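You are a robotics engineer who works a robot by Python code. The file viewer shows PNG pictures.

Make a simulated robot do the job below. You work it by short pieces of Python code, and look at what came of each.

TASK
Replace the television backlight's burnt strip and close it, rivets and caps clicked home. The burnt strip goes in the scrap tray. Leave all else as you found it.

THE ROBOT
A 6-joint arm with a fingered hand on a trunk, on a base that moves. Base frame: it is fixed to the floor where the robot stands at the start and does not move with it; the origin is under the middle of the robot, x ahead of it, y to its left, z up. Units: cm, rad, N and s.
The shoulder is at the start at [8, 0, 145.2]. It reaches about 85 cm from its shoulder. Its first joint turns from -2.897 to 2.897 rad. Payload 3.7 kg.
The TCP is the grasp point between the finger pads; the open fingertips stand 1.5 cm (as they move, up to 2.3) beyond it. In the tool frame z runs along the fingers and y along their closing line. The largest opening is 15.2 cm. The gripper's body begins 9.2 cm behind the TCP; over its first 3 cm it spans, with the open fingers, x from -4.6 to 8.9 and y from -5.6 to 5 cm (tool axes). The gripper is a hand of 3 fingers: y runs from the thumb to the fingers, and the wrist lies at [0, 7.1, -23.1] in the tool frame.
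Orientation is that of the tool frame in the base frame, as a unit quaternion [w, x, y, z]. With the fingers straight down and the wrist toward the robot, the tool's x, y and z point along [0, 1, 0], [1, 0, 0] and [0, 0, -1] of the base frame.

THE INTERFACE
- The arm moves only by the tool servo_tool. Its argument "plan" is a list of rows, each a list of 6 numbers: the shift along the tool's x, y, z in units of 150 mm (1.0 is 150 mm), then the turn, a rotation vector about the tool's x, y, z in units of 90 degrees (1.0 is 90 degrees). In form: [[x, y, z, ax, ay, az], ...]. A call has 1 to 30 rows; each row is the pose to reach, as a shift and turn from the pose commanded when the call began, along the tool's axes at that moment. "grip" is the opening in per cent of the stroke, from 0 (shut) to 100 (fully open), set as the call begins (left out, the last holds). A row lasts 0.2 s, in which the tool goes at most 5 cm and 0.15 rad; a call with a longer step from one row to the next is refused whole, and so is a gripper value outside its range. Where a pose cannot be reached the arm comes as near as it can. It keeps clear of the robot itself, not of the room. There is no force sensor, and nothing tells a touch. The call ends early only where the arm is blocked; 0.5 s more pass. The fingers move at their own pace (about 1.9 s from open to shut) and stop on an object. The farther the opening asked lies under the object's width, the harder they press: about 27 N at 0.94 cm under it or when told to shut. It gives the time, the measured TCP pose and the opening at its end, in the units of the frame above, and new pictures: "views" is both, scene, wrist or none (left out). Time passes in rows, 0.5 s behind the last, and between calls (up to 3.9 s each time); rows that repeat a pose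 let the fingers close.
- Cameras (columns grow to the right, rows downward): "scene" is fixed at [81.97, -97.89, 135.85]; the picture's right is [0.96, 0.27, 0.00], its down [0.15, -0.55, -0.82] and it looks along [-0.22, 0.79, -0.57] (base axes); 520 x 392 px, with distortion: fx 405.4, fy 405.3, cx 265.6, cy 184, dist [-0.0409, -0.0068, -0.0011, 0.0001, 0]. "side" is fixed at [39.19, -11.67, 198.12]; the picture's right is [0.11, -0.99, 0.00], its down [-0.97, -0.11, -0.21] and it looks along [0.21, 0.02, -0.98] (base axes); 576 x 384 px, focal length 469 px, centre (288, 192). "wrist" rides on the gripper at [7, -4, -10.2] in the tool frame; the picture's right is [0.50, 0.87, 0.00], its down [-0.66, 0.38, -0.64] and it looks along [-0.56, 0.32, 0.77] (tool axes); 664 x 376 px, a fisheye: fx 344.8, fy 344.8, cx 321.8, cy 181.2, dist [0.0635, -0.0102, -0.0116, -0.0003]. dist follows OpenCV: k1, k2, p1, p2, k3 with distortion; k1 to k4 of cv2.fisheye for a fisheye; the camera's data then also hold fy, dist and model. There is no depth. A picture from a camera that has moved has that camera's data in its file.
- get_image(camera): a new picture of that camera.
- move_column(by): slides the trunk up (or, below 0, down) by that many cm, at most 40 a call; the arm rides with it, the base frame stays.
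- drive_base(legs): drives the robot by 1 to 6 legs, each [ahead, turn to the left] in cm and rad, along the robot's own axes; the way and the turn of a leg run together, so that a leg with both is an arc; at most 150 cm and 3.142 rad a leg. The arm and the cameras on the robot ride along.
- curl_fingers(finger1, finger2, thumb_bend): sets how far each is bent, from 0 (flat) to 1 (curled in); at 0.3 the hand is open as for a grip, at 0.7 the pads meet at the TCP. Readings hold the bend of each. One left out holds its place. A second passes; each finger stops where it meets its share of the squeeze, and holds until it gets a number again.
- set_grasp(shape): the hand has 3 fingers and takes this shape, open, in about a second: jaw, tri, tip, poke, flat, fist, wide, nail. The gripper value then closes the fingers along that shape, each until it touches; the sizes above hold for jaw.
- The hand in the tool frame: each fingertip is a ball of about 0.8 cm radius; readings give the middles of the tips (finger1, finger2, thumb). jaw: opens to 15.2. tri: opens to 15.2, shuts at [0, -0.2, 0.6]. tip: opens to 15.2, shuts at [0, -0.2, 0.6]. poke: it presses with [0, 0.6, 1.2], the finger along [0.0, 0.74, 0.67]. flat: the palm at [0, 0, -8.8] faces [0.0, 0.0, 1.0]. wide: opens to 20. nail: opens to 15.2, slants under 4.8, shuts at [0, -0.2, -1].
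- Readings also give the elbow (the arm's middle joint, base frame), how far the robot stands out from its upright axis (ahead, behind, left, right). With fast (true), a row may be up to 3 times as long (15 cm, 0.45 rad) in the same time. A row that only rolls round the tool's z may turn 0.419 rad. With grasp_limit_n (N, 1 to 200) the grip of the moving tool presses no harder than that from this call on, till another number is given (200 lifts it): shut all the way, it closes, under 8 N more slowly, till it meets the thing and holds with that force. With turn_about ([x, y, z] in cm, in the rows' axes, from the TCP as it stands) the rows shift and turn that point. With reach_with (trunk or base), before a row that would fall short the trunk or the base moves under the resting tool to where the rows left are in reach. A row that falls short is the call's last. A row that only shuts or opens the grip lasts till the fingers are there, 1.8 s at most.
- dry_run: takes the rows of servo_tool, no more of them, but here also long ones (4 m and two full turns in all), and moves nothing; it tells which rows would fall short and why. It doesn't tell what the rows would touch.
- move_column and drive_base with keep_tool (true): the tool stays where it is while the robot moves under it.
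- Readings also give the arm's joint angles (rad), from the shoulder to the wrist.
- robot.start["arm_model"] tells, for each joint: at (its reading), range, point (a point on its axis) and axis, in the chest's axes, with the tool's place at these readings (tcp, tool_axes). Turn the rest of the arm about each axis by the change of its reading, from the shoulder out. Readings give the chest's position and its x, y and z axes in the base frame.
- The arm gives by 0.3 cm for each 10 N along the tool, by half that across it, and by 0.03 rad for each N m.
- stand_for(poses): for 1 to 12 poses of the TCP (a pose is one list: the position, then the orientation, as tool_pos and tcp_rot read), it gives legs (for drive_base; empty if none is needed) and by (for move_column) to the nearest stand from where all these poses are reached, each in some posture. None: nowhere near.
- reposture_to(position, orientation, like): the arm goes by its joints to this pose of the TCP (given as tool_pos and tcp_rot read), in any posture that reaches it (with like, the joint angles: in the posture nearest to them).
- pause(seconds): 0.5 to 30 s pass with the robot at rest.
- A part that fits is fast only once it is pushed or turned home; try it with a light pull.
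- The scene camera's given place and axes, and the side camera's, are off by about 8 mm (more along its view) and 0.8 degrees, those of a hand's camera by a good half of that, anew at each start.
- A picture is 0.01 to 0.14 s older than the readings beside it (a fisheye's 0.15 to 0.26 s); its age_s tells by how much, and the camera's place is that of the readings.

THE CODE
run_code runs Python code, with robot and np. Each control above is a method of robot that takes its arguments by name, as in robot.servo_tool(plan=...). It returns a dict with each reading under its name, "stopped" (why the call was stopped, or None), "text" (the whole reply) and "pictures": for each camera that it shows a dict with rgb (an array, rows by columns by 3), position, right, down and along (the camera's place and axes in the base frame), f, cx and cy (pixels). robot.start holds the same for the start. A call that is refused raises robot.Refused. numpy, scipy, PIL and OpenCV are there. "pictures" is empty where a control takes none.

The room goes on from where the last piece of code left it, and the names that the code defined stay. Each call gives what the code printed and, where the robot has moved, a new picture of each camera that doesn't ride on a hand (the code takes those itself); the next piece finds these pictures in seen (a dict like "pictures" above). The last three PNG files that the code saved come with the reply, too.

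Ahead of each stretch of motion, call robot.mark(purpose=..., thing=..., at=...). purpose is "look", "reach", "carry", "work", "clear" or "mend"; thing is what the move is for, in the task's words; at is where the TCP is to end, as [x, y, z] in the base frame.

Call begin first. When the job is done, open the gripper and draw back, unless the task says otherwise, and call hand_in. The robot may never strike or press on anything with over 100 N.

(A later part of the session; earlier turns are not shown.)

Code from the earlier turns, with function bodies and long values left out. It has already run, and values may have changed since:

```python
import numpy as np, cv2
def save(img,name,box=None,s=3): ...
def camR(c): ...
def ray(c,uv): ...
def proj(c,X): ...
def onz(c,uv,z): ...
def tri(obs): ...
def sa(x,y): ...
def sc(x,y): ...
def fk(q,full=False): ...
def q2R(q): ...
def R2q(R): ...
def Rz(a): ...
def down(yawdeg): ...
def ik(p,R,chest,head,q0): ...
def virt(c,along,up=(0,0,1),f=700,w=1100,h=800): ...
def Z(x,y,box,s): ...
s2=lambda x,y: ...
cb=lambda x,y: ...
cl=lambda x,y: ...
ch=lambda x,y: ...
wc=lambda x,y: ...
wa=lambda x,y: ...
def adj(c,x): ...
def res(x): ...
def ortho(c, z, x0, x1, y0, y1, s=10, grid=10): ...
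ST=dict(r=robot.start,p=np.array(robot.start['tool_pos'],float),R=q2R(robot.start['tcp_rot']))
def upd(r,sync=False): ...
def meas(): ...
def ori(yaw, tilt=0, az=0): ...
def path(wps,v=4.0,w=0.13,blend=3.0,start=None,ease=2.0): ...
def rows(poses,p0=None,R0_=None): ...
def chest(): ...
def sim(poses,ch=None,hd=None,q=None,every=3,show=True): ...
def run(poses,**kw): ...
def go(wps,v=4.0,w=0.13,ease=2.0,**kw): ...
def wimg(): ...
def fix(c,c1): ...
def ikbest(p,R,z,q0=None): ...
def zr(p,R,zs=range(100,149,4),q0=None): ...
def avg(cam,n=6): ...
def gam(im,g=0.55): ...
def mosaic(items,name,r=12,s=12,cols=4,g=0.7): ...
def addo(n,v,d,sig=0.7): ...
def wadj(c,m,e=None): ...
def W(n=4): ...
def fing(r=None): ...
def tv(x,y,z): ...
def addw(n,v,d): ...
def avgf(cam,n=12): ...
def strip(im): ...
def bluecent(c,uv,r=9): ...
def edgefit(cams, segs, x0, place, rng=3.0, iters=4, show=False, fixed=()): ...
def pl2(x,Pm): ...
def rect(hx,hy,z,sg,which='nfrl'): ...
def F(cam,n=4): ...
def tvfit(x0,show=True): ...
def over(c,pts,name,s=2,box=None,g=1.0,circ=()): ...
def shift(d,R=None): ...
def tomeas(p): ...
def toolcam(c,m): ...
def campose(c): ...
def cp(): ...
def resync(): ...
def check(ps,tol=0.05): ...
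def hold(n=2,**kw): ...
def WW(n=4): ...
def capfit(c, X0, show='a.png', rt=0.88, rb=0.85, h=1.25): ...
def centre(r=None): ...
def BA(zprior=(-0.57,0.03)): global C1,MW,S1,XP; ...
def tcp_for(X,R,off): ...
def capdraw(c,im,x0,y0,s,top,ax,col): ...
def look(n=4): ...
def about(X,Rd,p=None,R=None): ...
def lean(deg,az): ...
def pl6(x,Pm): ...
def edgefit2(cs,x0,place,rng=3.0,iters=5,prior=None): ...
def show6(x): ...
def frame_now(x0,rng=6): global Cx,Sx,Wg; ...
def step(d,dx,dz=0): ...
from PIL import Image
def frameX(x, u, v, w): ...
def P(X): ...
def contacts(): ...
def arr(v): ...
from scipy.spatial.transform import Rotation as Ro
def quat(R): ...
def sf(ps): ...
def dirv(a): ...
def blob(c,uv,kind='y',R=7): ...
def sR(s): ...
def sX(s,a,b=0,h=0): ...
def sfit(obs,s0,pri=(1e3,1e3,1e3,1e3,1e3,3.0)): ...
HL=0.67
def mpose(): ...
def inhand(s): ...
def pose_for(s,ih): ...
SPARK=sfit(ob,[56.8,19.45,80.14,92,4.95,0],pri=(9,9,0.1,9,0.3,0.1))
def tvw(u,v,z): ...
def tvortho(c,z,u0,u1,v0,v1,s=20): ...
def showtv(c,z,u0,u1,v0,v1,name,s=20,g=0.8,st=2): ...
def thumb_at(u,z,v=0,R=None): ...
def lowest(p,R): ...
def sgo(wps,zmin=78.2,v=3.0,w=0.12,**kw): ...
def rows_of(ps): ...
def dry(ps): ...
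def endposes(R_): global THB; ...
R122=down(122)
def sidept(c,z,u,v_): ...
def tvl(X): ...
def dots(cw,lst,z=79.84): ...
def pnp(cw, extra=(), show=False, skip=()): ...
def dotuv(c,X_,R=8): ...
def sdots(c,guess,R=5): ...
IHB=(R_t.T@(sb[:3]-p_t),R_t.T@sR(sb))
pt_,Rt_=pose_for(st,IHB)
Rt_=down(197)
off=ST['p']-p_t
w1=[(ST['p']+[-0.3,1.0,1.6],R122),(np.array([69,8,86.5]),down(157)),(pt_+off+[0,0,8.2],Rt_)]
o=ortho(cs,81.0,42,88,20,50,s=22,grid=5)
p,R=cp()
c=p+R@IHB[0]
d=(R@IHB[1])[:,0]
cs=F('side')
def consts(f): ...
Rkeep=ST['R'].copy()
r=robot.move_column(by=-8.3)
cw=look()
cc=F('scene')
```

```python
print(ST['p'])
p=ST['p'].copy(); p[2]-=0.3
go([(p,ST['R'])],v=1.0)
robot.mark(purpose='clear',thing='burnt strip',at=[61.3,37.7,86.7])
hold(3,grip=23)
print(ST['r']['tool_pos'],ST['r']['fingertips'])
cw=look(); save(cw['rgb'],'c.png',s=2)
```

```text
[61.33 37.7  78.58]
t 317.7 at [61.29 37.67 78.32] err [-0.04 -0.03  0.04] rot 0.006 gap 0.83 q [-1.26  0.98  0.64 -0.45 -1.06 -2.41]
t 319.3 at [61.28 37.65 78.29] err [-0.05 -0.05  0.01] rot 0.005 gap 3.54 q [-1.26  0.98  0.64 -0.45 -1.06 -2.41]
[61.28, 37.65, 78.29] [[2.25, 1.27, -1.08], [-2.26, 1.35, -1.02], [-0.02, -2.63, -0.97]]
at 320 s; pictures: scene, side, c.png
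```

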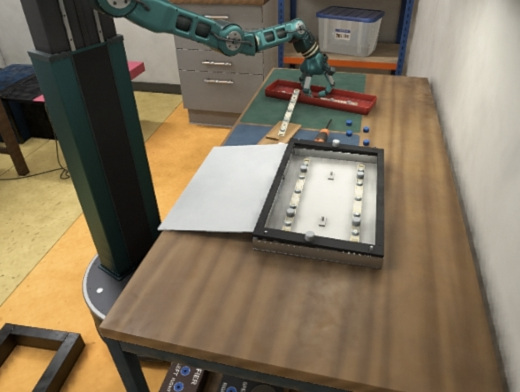

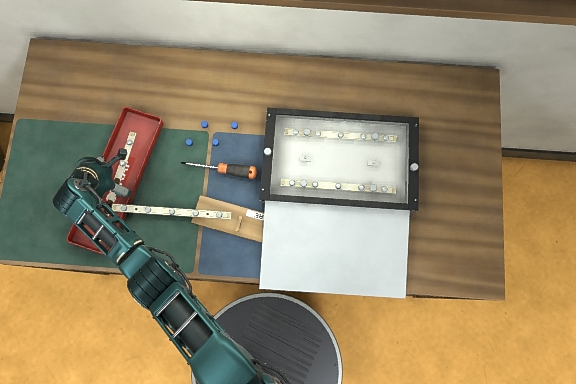

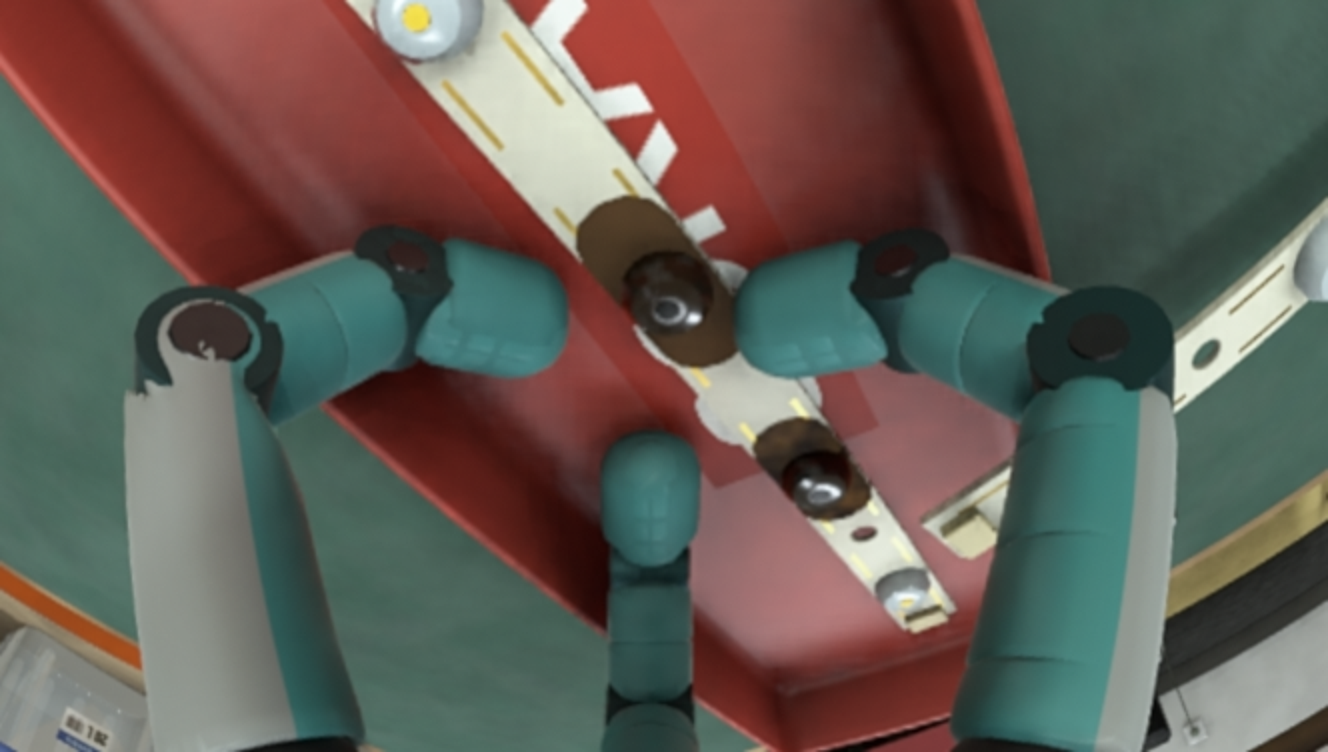

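```python
Rkeep=ST['R'].copy()
r=robot.move_column(by=8.5)
upd(r,True); ST['R']=Rkeep
print(r['tool_pos'],r['chest position'])
cw=look(); save(cw['rgb'],'c.png',s=2)
cs=F('side'); save(cs['rgb'],'a.png',box=(50,90,290,270),s=5)
print(SPARK)
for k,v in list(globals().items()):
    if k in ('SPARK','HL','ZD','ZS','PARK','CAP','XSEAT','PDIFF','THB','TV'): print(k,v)
```

```text
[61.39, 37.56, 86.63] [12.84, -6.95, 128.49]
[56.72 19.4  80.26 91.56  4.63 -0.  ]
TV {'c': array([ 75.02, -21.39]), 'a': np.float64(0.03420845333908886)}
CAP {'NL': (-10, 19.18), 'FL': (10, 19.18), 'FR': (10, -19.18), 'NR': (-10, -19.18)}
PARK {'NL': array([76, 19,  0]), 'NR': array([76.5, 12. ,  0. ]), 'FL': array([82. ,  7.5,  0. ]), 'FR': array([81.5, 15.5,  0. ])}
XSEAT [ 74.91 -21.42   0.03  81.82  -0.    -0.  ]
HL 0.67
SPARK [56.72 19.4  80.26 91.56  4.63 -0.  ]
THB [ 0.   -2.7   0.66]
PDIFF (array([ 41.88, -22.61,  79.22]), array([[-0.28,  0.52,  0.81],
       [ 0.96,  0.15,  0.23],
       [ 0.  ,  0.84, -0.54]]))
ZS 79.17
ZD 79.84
at 322 s; pictures: scene, side, c.png, a.png
```

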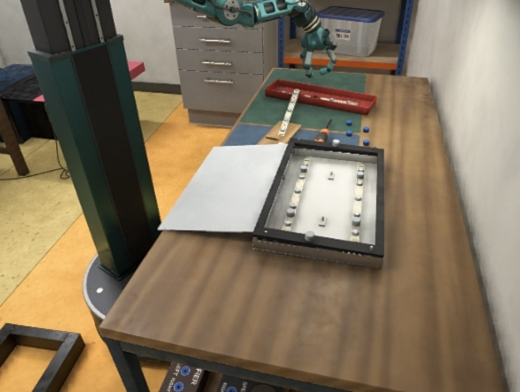

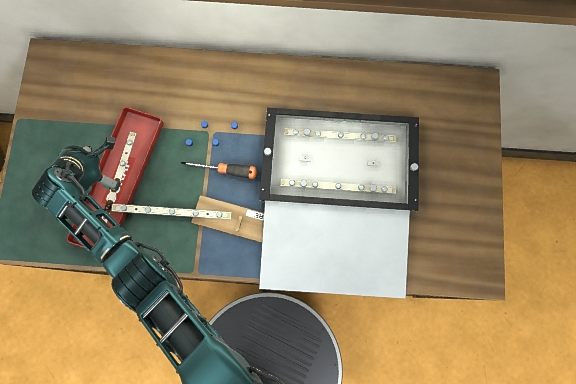

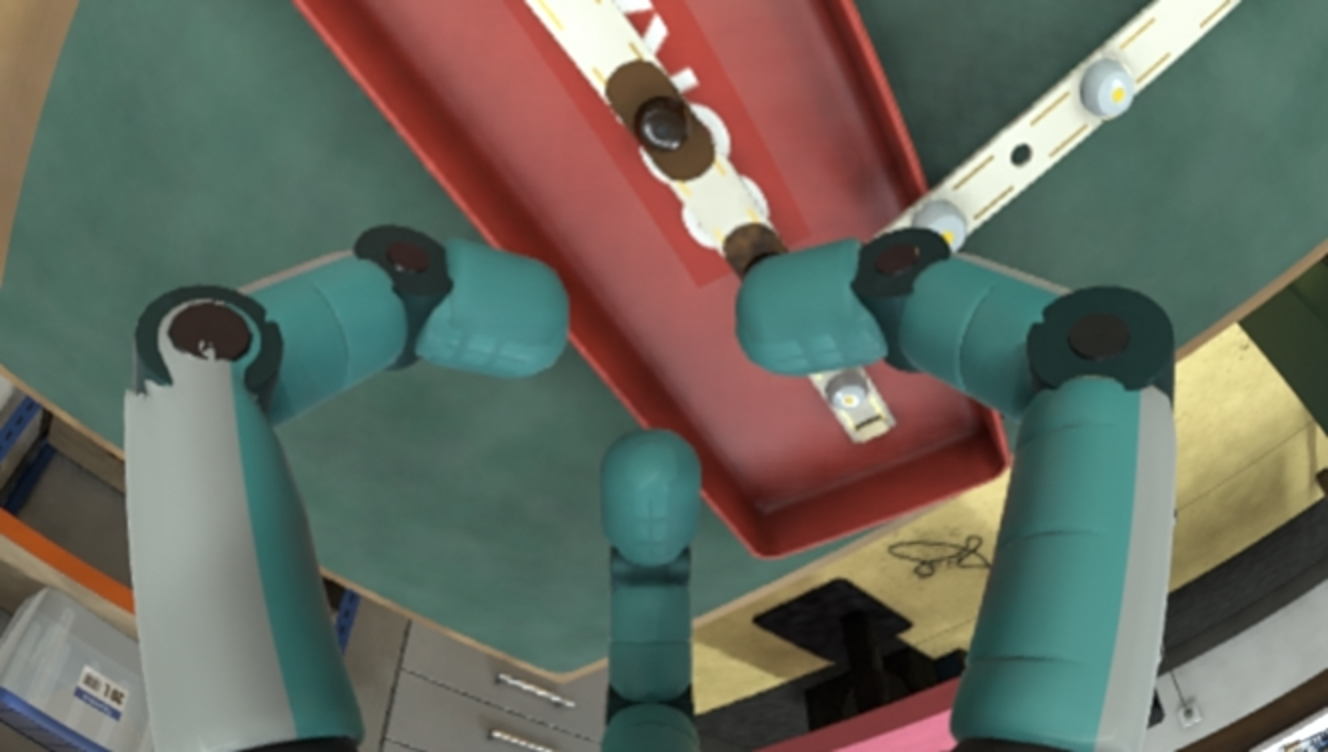

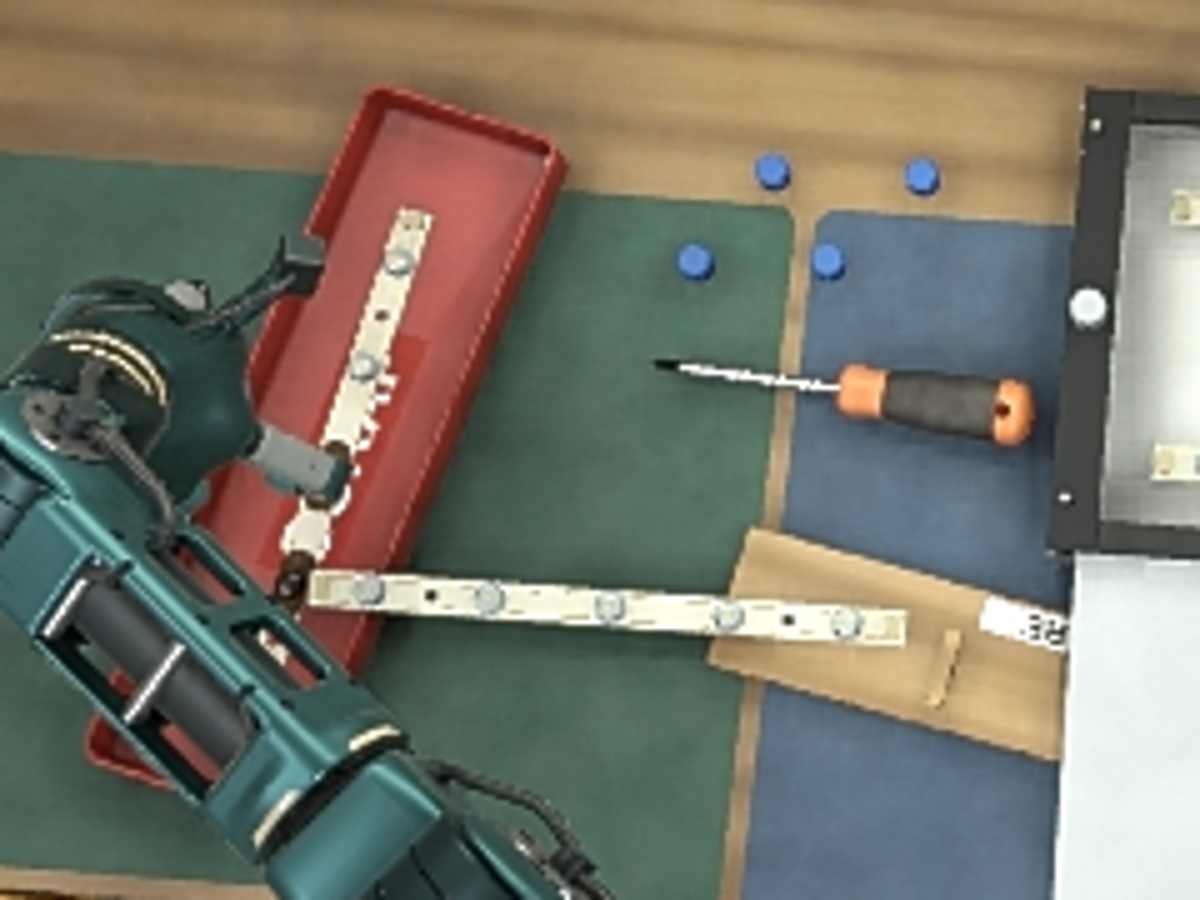

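```python
def zs(u,v,box=(50,90),s=5): return (box[0]+(u+.5)/s-.5, box[1]+(v+.5)/s-.5)
obs=[]
for uv,a in (((431,596),9),((789,620),-9)):
    b=blob(cs,zs(*uv),'k',2); print(zs(*uv),b); obs.append((cs,b,(a,0,0)))
for uv,a in (((368,591),12),((489,599),6),((609,607),0),((728,615),-6),((846,623),-12)):
    obs.append((cs,zs(*uv),(a,0,0.4)))
b=blob(cw,(1021/2,153/2),'k',7); print(b); obs.append((cw,b,(9,0,0)))
b=blob(cw,(1118/2,94/2),'y',5); print(b); obs.append((cw,b,(6,0,HL)))
b=blob(cw,(948/2,237/2),'y',5); print(b); obs.append((cw,b,(12,0,HL)))
s=sfit(obs,np.array(SPARK)+[0,.9,0,0,0,0]); print(s)
for o in obs: print(np.round(np.array(proj(o[0],sX(s,*o[2]))).ravel()-np.array(o[1]).ravel(),2))
OBS1=obs
```

```text
(135.8, 208.8) [135.61 208.59]
(207.4, 213.6) [207.31 213.58]
[509.94  76.93]
[558.71  47.05]
[473.64 118.02]
strip [56.78 20.11 80.09 92.87  4.76 -2.67] res [-0.   0.2 -0.3  0.  -0.1  0.  -0.1  0.  -0.2  0.  -0.2  0.  -0.2  0.   0.6  0.  -0.3 -0.2 -0.2 -0. ]
[56.78 20.11 80.09 92.87  4.76 -2.67]
[-0.02  0.24]
[-0.35  0.02]
[-0.06  0.02]
[-0.15  0.03]
[-0.19  0.04]
[-0.21  0.03]
[-0.19  0.01]
[0.58 0.03]
[-0.26 -0.23]
[-0.17 -0.02]
at 322 s; pictures: none, as the robot has not moved
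```

```python
s1=s.copy(); s1[5]=0; s1[2]=80.17
def sgrasp(s,along=1.3,across=-1.17,dz=-0.15,up=0):
    s=np.array(s,float).copy(); s[5]=0
    Rs=sR(s); R=Rs@down(30)
    p=s[:3]+Rs@np.array([along,across,-0.1+dz-1.0+up])
    return p,R
print(down(122)-Ro.from_euler('z',92,degrees=True).as_matrix()@down(30))
pg,Rg=sgrasp(s1); pa,Ra=sgrasp(s1,up=3.5)
print(pg,pa)
ps=path([(np.array([58.6,25,86.3]),Ro.from_euler('z',12,degrees=True).as_matrix()@Ra),(pa,Ra)],v=3,w=0.13)
print(len(ps)); print(dry(ps+[(pg,Rg)]) if isinstance(ps,list) else None)
```

```text
[[ 0.  0.  0.]
 [ 0.  0.  0.]
 [ 0.  0. -0.]]
[57.88 21.57 79.03] [57.9  21.28 82.52]
13
every row is in reach
fingertips at the last pose, as now bent (base frame): [[55.2, 21.4, 79.8], [59.0, 23.8, 80.1], [59.3, 19.4, 79.7]]
at 322 s; pictures: scene, side
```

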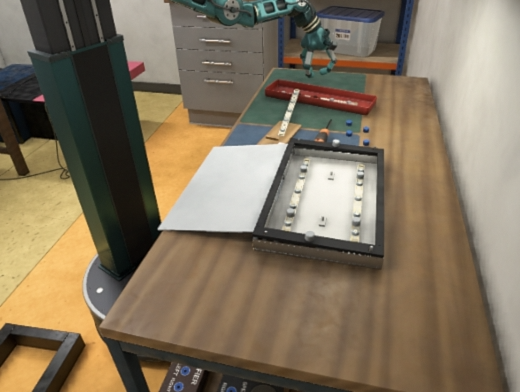

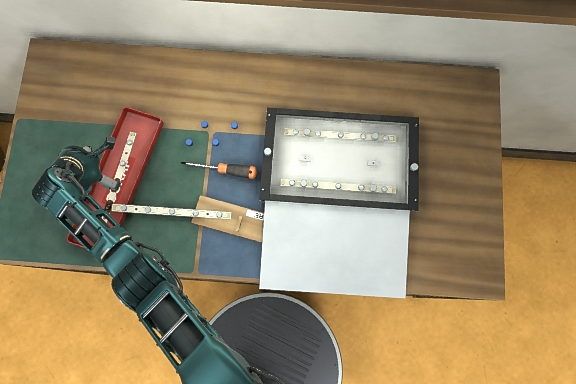

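```python
robot.mark(purpose='reach',thing='spare strip',at=[float(v) for v in np.round(pg,1)])
sgo([(np.array([58.6,25,86.3]),Ro.from_euler('z',12,degrees=True).as_matrix()@Ra),(pa,Ra)],v=3,w=0.13,grip=31)
cw=look(); save(cw['rgb'],'c.png',s=2)
print(ST['r']['fingertips'],ST['r']['tool_pos'],ST['r']['chest position'])
for a in (-12,-6,0,6,12): print(a,np.round(proj(cw,sX(s1,a,0,HL)),1))
for a in (-9,9): print(a,np.round(proj(cw,sX(s1,a,0,0)),1))
```

```text
rows 13 lowest 85.22 end z-axis [-0.    0.08 -1.  ]
t 324.9 at [57.89 21.3  82.39] err [-0.01  0.02 -0.13] rot 0.004 gap 4.87 q [-1.14  0.61  1.23 -0.65 -1.88 -1.52]
[[2.82, 1.57, -0.92], [-2.74, 1.63, -1.01], [-0.06, -3.2, -1.01]] [57.89, 21.31, 82.41] [12.82, -6.96, 128.48]
-12 [[ 144.5 -155.9]]
-6 [[244.2 -19. ]]
0 [[334.2 117.2]]
6 [[393.  211.9]]
12 [[428.7 271.8]]
-9 [[199.1 -91.4]]
9 [[410.9 236. ]]
at 325 s; pictures: scene, side, c.png
```

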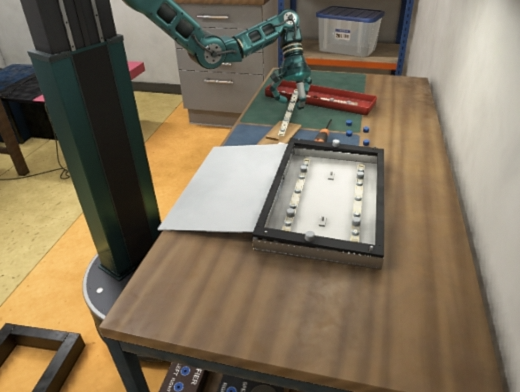

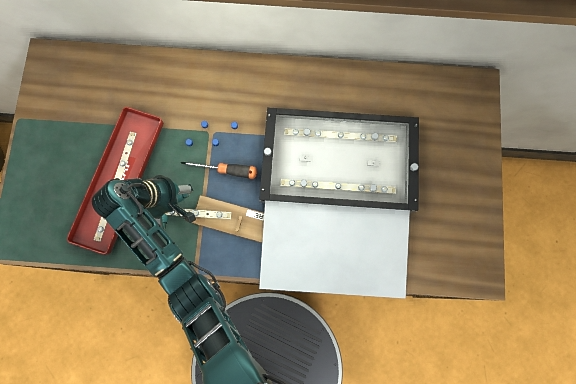

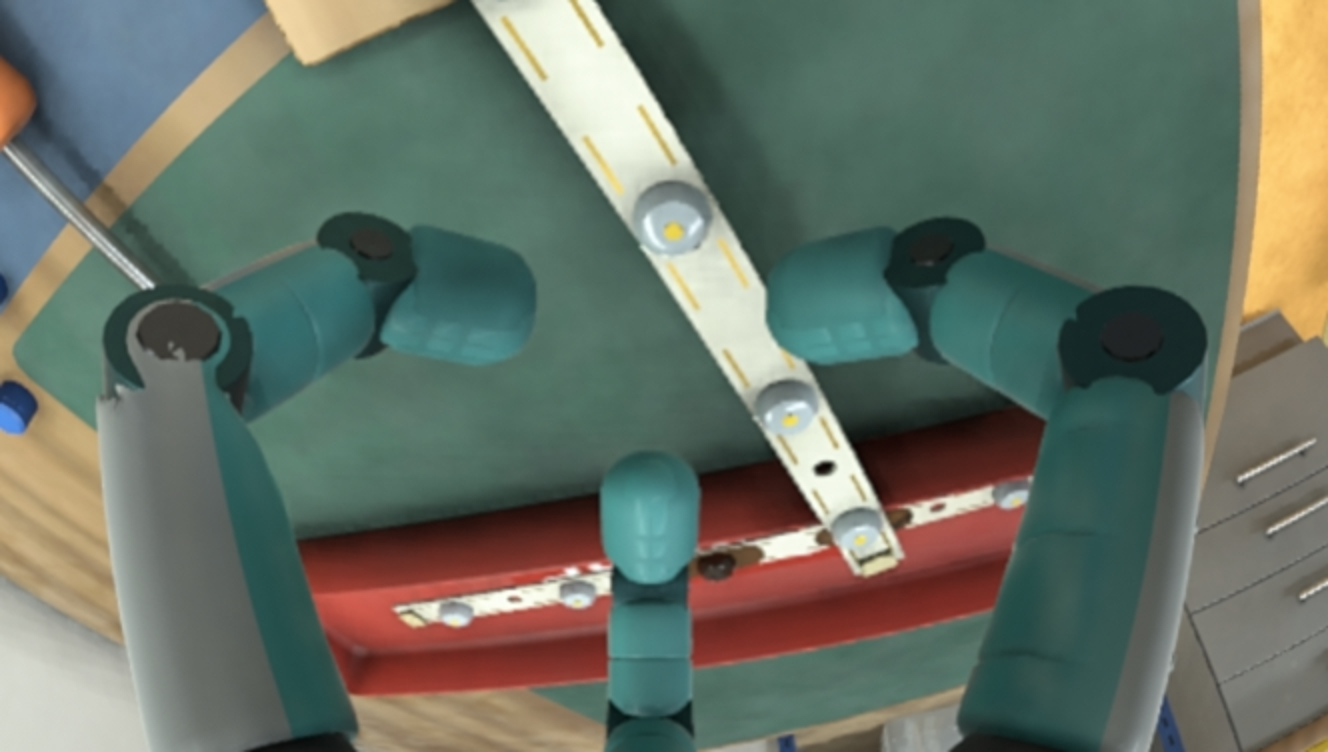

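```python
def wobs(cw,s,dots=(-6,0,6,12),holes=(-9,9),R=7):
    o=[]
    H,W=cw['rgb'].shape[:2]
    for a in dots:
        uv=np.ravel(proj(cw,sX(s,a,0,HL)))
        if 5<uv[0]<W-5 and 5<uv[1]<H-5:
            o.append((cw,np.ravel(blob(cw,uv,'y',R)),(a,0,HL)))
    for a in holes:
        uv=np.ravel(proj(cw,sX(s,a,0,0)))
        if 5<uv[0]<W-5 and 5<uv[1]<H-5:
            o.append((cw,np.ravel(blob(cw,uv,'k',R)),(a,0,0)))
    return o
o2=wobs(cw,s1,R=6)
for o in o2: print(o[1],o[2])
sA=sfit(o2,s1,pri=(1000,1000,1000,1000,1000,0.5))
sB=sfit(o2,s1,pri=(1000,1000,1000,1000,0.2,0.5))
sC=sfit(o2+OBS1,s1)
```

```text
[336.32 115.39] (0, 0, 0.67)
[394.66 209.98] (6, 0, 0.67)
[429.66 269.83] (12, 0, 0.67)
[411.67 233.6 ] (9, 0, 0)
strip [56.67 20.07 80.16 92.77  4.23 -0.03] res [ 0.  -0.  -0.2 -0.  -0.1 -0.2  0.3  0.3]
strip [56.7  20.16 80.03 92.89  4.73 -0.03] res [ 0.1  0.  -0.3 -0.2 -0.  -0.1  0.3  0.4]
strip [56.73 20.11 80.1  92.86  4.39 -2.63] res [-0.3 -0.  -0.4 -0.2 -0.2 -0.4 -0.4  0.4  0.   0.5 -0.4  0.2 -0.   0.3 -0.1  0.3 -0.2  0.2 -0.3  0.2 -0.2  0.2  0.6  0.4 -0.2  0.4 -0.2  0.1]
at 325 s; pictures: none, as the robot has not moved
```

```python
s2=np.array([56.69,20.1,80.12,92.83,4.45,0])
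pg,Rg=sgrasp(s2); pg=pg+np.array([0,0,0.06])
go([(pg,Rg)],v=1.0)
cw=look(); save(cw['rgb'],'c.png',s=2)
o3=wobs(cw,s2,R=9)
for o in o3: print(o[1],o[2])
s3=sfit(o3,s2,pri=(1000,1000,1000,1000,1000,0.5))
print(inhand(s3))
pm,Rm=mpose()
for t in ST['r']['fingertips']:
    X=pm+Rm@np.array(t); print(np.round(sR(s3).T@(X-s3[:3]),2))
```

```text
t 326.9 at [57.86 21.59 79.03] err [ 0.07  0.04 -0.  ] rot 0.008 gap 4.87 q [-1.15  0.61  1.1  -0.63 -1.78 -1.44]
[338.29 171.21] (0, 0, 0.67)
[405.59 268.6 ] (6, 0, 0.67)
[441.03 321.37] (12, 0, 0.67)
[422.76 286.52] (9, 0, 0)
strip [56.75 20.04 80.25 92.74  4.25 -0.06] res [ 0.  -0.  -0.2 -0.  -0.2 -0.3  0.4  0.4]
(array([ 1.71, -0.62, -1.33]), array([[-0.5 ,  0.86, -0.01],
       [ 0.86,  0.5 ,  0.01],
       [ 0.01, -0.  , -1.  ]]))
[ 1.34  2.07 -0.4 ]
[ 4.19 -2.7  -0.27]
[-1.33 -2.83 -0.33]
at 327 s; pictures: scene, side, c.png
```

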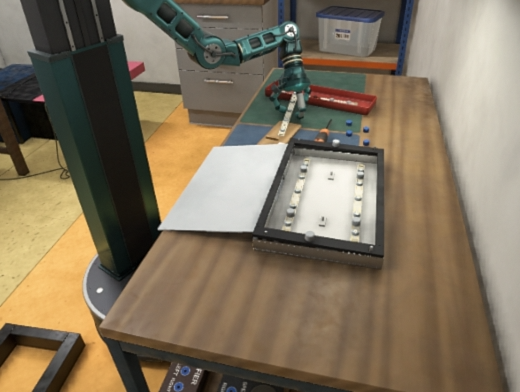

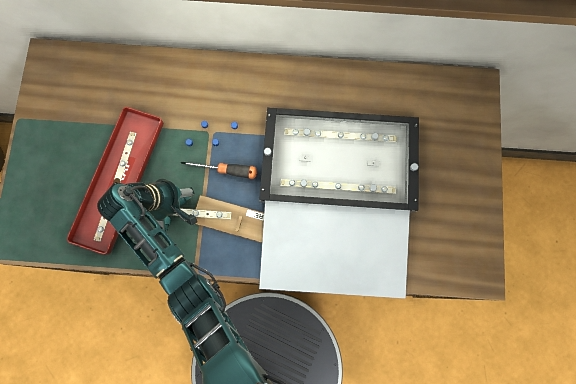

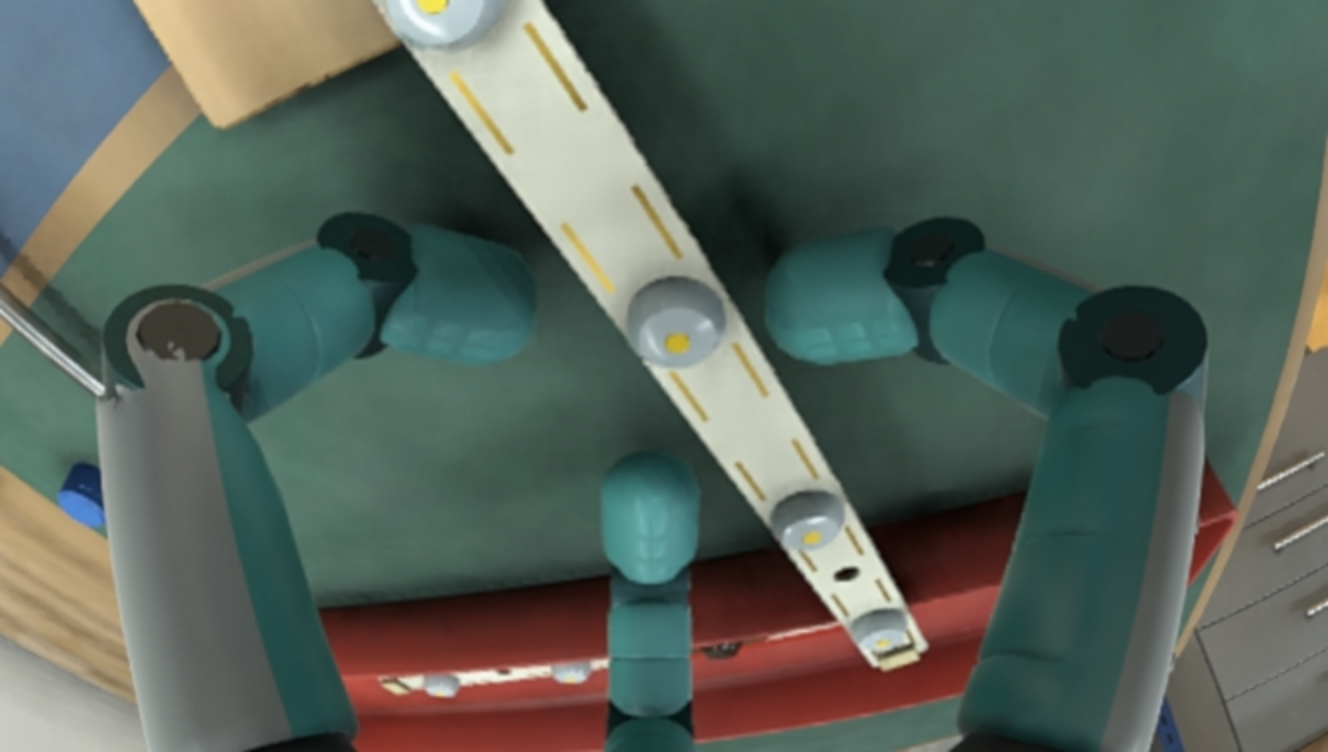

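```python
hold(8,grip=0,grasp_limit_n=5)
print(ST['r']['fingertips'])
cw=look(); save(cw['rgb'],'c.png',s=2)
print(ST['r']['fingertips'],ST['r']['finger_gap'])
o3=wobs(cw,s3,R=12)
for o in o3: print(o[1],o[2])
s4=sfit(o3,s3,pri=(1000,1000,1000,1000,1000,3))
print(inhand(s4))
```

```text
t 331.2 at [57.84 21.59 79.03] err [ 0.05  0.04 -0.  ] rot 0.008 gap 0.0 q [-1.15  0.61  1.1  -0.63 -1.78 -1.44]
[[0.69, 0.39, -1.07], [-0.57, 0.3, -0.87], [0.02, -0.68, -0.95]]
[[0.69, 0.39, -1.07], [-0.57, 0.3, -0.87], [0.02, -0.68, -0.95]] 0.0
[328.62 168.14] (0, 0, 0.67)
[408.83 279.01] (6, 0, 0.67)
[430.67 313.51] (12, 0, 0.67)
[419.46 276.37] (9, 0, 0)
strip [ 55.31  15.89  84.73  86.72 -12.63   5.68] res [ 0.1 -0.3 -0.4 -0.3  0.2 -3.2  0.2  3.8]
(array([ 4.96, -2.98, -6.16]), array([[-0.57,  0.79, -0.25],
       [ 0.77,  0.61,  0.19],
       [ 0.3 , -0.09, -0.95]]))
at 332 s; pictures: scene, side, c.png
```

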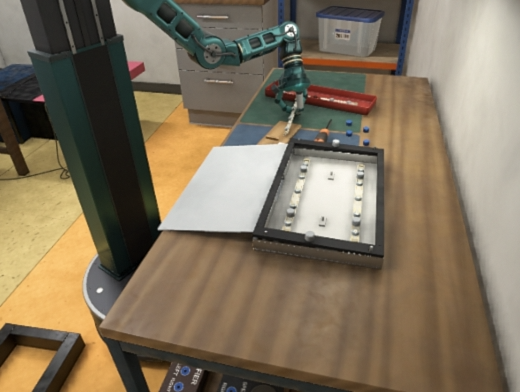

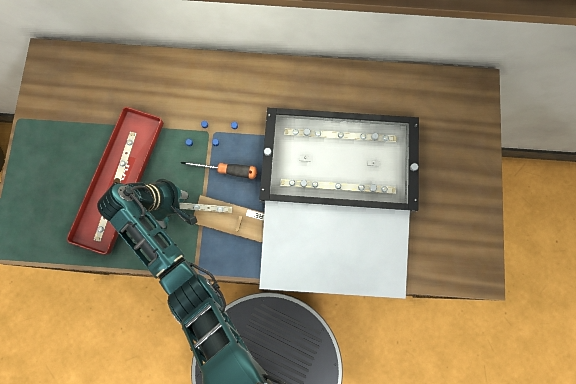

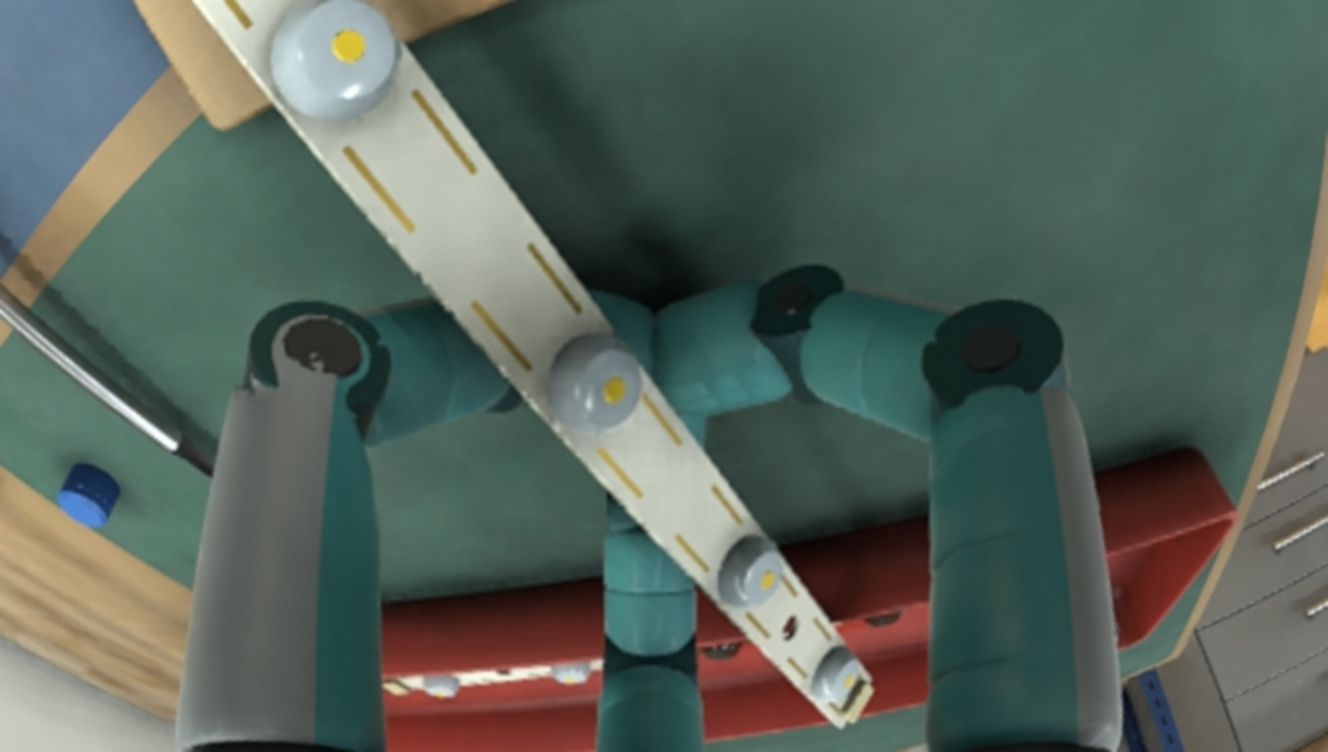

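```python
o4=[(cw,np.ravel(blob(cw,(348/2,45/2),'y',10)),(-6,0,HL)),(cw,np.ravel(blob(cw,(614/2,390/2),'y',8)),(0,0,HL)),(cw,np.ravel(blob(cw,(767/2,580/2),'y',6)),(6,0,HL)),(cw,np.ravel(blob(cw,(849/2,681/2),'y',4)),(12,0,HL)),(cw,np.ravel(blob(cw,(790/2,628/2),'k',7)),(9,0,0))]
for o in o4: print(o[1])
s4=sfit(o4,np.array([57.5,20,82,92,0,-30]),pri=(1000,1000,1000,1000,1000,1000))
print(inhand(s4))
for a in (-15,-9,0,11.6,15):
    print(a,np.round(sX(s4,a,0.9,-0.2),2),np.round(sX(s4,a,-0.9,-0.2),2))
cs=F('side'); save(cs['rgb'],'a.png',box=(80,140,290,270),s=6)
cc=F('scene'); save(cc['rgb'],'b.png',box=(250,50,380,160),s=8)
```

```text
[173.88  22.47]
[306.86 194.71]
[383.42 289.85]
[424.12 340.39]
[394.8  313.54]
strip [ 58.3   19.92  81.11  92.39   5.38 -50.25] res [-0.   0.   0.1 -0.1 -0.4  0.  -0.1 -0.2  0.4  0.2]
(array([ 0.43, -1.5 , -2.22]), array([[-0.51,  0.55,  0.66],
       [ 0.86,  0.33,  0.39],
       [-0.01,  0.77, -0.64]]))
-15 [58.5   5.06 78.89] [59.66  4.98 80.27]
-9 [58.25 11.03 79.45] [59.41 10.95 80.83]
0 [57.88 19.98 80.3 ] [59.03 19.9  81.67]
11.6 [57.4  31.52 81.38] [58.55 31.44 82.76]
15 [57.26 34.9  81.7 ] [58.41 34.82 83.08]
at 332 s; pictures: a.png, b.png
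```

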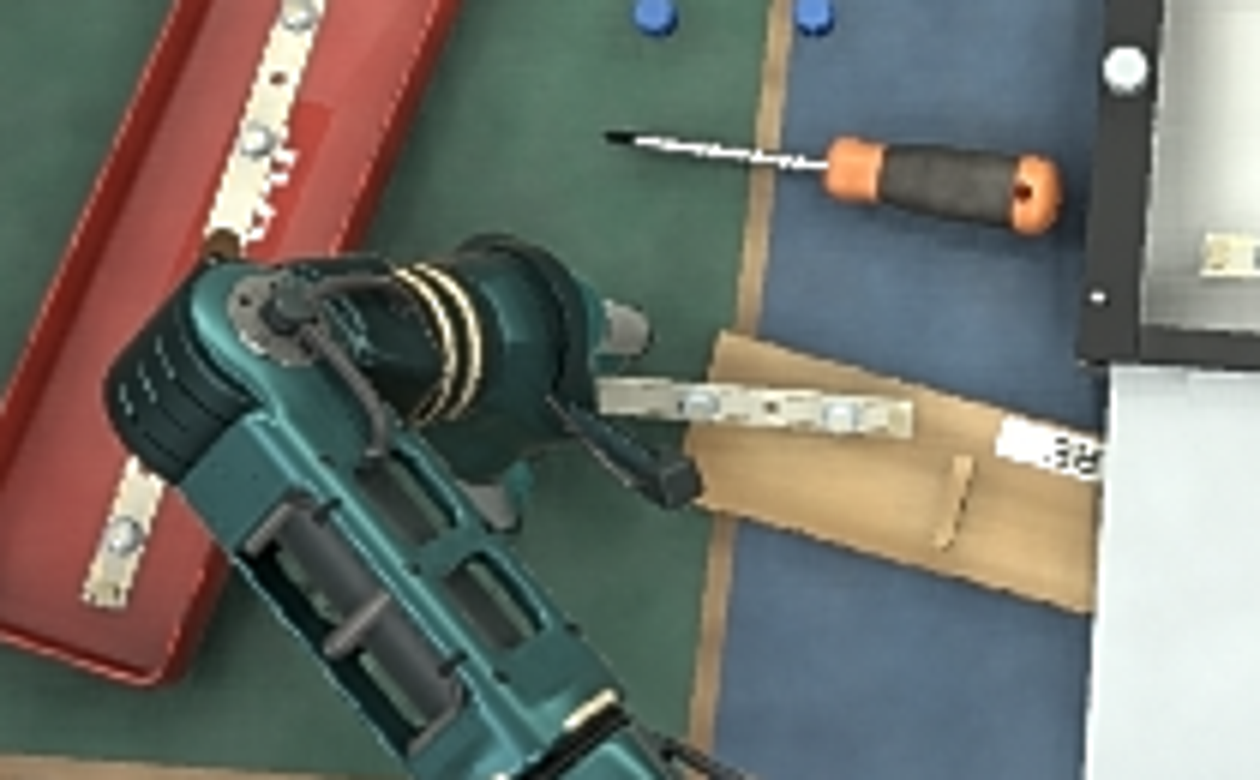

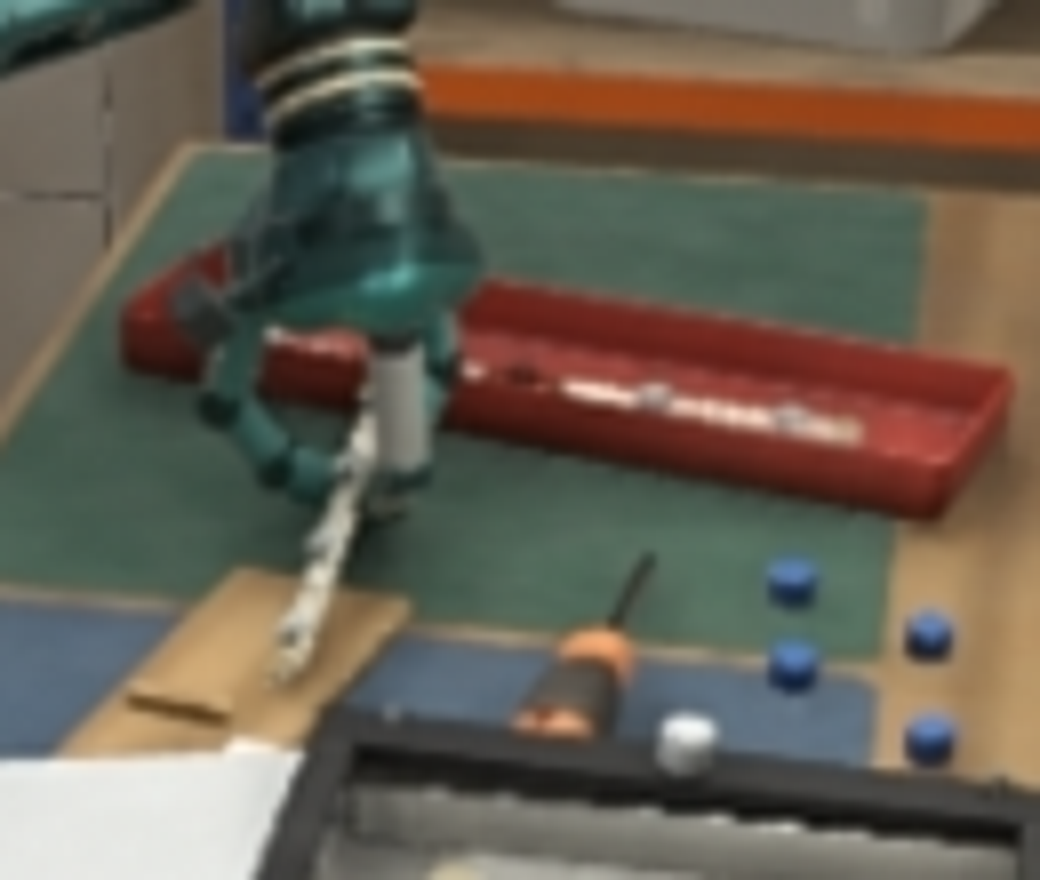

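```python
robot.mark(purpose='mend',thing='spare strip',at=[58.6,21.5,78.3])
p=ST['p']+np.array([0,0,-0.8])
go([(p,ST['R'])],v=0.35)
cw=look(); save(cw['rgb'],'c.png',s=2)
```

```text
t 333.0 at [57.82 21.63 78.15] err [ 0.03  0.08 -0.08] rot 0.008 gap 0.0 q [-1.15  0.61  1.07 -0.63 -1.76 -1.42]
at 334 s; pictures: scene, side, c.png
```

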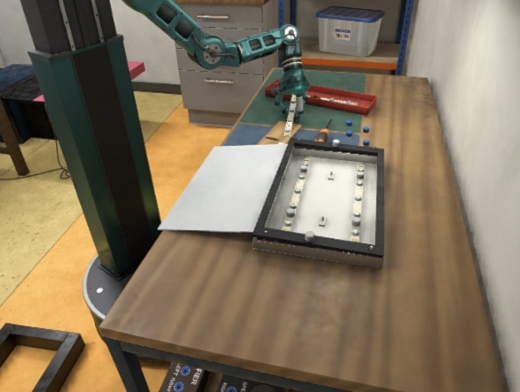

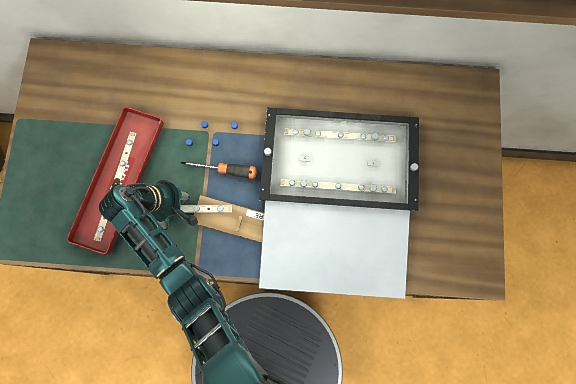

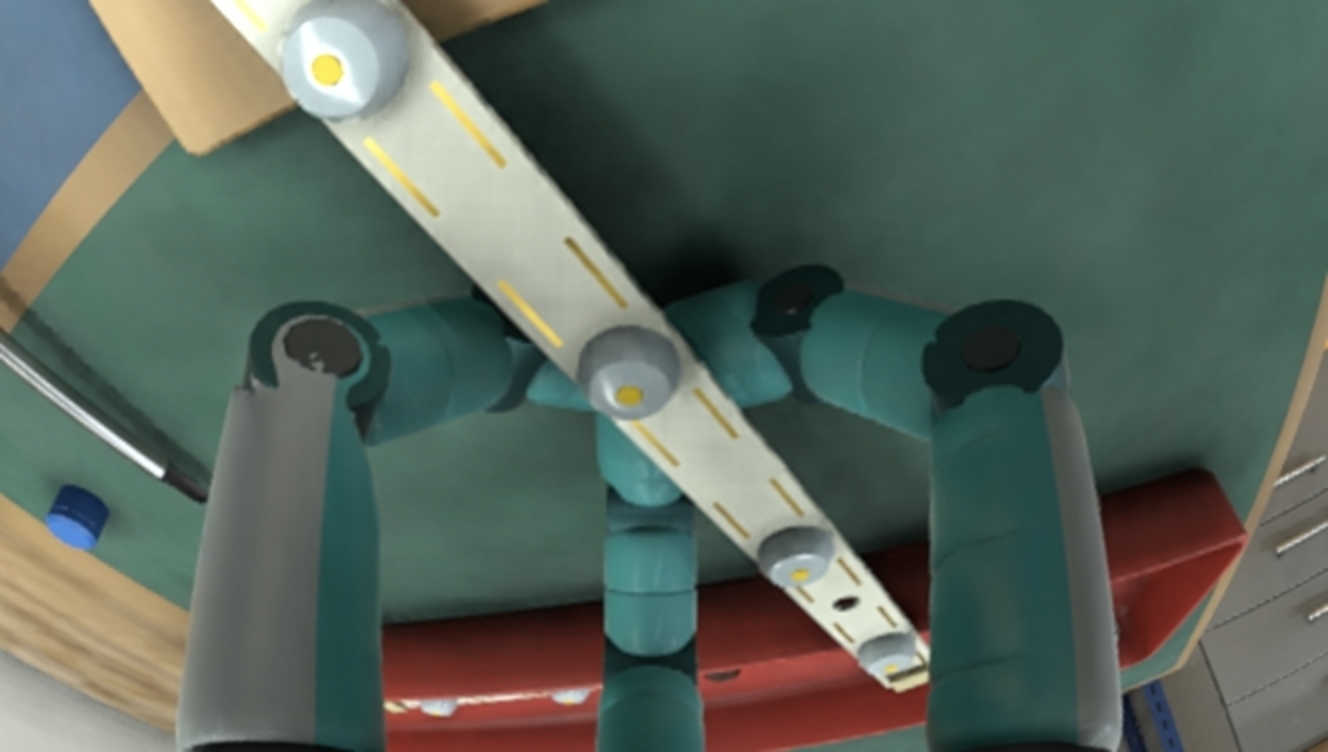

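```python
o4=[(cw,np.ravel(blob(cw,(326/2,70/2),'y',10)),(-6,0,HL)),(cw,np.ravel(blob(cw,(628/2,395/2),'y',8)),(0,0,HL)),(cw,np.ravel(blob(cw,(799/2,574/2),'y',6)),(6,0,HL)),(cw,np.ravel(blob(cw,(891/2,669/2),'y',4)),(12,0,HL)),(cw,np.ravel(blob(cw,(845/2,603/2),'k',7)),(9,0,0))]
for o in o4: print(o[1])
s5=sfit(o4,np.array([57.5,20,80.2,92,4,0]),pri=(1000,1000,1000,1000,1000,1000))
print(inhand(s5))
for a in (-15,-9,0,11.6,15):
    print(a,np.round(sX(s5,a,0.9,-0.2),2),np.round(sX(s5,a,-0.9,-0.2),2))
cs=F('side'); save(cs['rgb'],'a.png',box=(80,140,290,270),s=6)
```

```text
[163.11  34.5 ]
[314.36 197.43]
[399.7  287.19]
[445.07 333.96]
[422.49 301.14]
strip [57.51 19.93 80.26 97.02  4.32 -2.15] res [-0.  -0.  -0.   0.  -0.  -0.2 -0.1 -0.3  0.2  0.5]
(array([ 1.06, -1.1 , -2.29]), array([[-0.44,  0.9 ,  0.02],
       [ 0.9 ,  0.44,  0.02],
       [ 0.01,  0.03, -1.  ]]))
-15 [58.46  4.99 78.9 ] [60.24  5.21 78.97]
-9 [57.72 10.93 79.35] [59.51 11.14 79.42]
0 [56.63 19.84 80.03] [58.41 20.05 80.1 ]
11.6 [55.21 31.32 80.9 ] [57.   31.53 80.97]
15 [54.8  34.68 81.16] [56.58 34.9  81.22]
at 334 s; pictures: a.png
```

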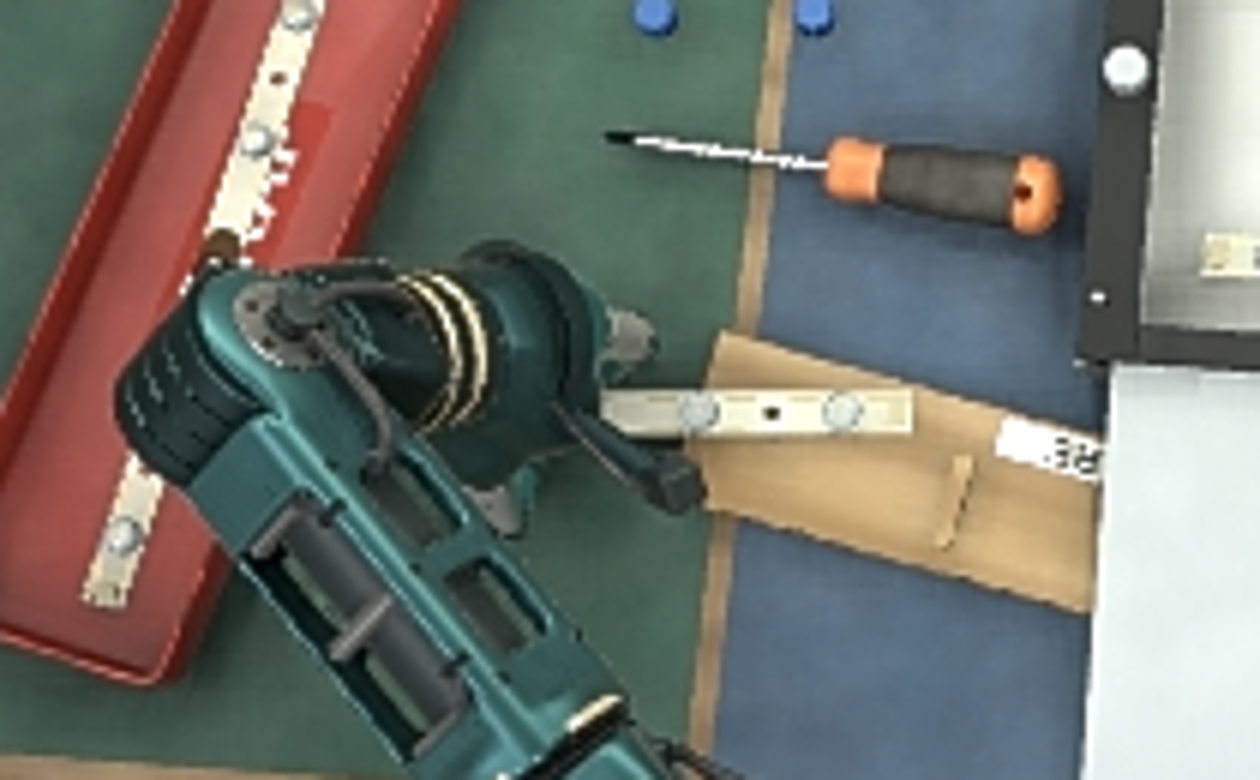

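```python
s5[5]=0
pg,Rg=sgrasp(s5,along=1.3,across=-1.0,dz=0.4)
print(pg, 'strip top above TCP', 1.1-0.4)
pm,Rm=mpose(); off=ST['p']-pm; print(off)
p1=pg.copy(); p1[2]=ST['p'][2]
go([(p1,Rg)],v=0.25,grip=31)
print(ST['r']['finger_gap'])
if ST['r']['finger_gap']>4.5:
    go([(pg+np.array([0,0,0.05]),Rg)],v=0.5)
cw=look(); save(cw['rgb'],'c.png',s=2)
o3=wobs(cw,s5,R=12)
for o in o3: print(o[1],o[2])
s6=sfit(o3,s5,pri=(1000,1000,1000,1000,1000,0.5))
print(inhand(s6))
pm,Rm=mpose()
for t in ST['r']['fingertips']:
    X=pm+Rm@np.array(t); print(np.round(sR(s6).T@(X-s6[:3]),2))
```

```text
[58.34 21.39 79.66] strip top above TCP 0.7000000000000001
[-0.01 -0.07  0.12]
t 335.0 at [58.34 21.47 78.13] err [-0.    0.08 -0.1 ] rot 0.005 gap 4.77 q [-1.14  0.61  1.07 -0.64 -1.71 -1.49]
4.77
t 336.4 at [58.4  21.49 79.76] err [0.06 0.1  0.05] rot 0.004 gap 4.79 q [-1.14  0.61  1.13 -0.64 -1.76 -1.52]
[334.79 159.7 ] (0, 0, 0.67)
[401.02 257.58] (6, 0, 0.67)
[437.25 312.49] (12, 0, 0.67)
[418.84 276.97] (9, 0, 0)
strip [57.43 20.03 80.13 96.95  4.24 -0.04] res [-0.  -0.  -0.1 -0.1 -0.2 -0.3  0.3  0.4]
(array([ 1.62, -0.55, -0.5 ]), array([[-0.5 ,  0.86, -0.  ],
       [ 0.86,  0.5 ,  0.  ],
       [ 0.  , -0.  , -1.  ]]))
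[1.32 2.05 0.5 ]
[ 4.03 -2.62  0.5 ]
[-1.5  -2.74  0.51]
at 337 s; pictures: scene, side, c.png
```

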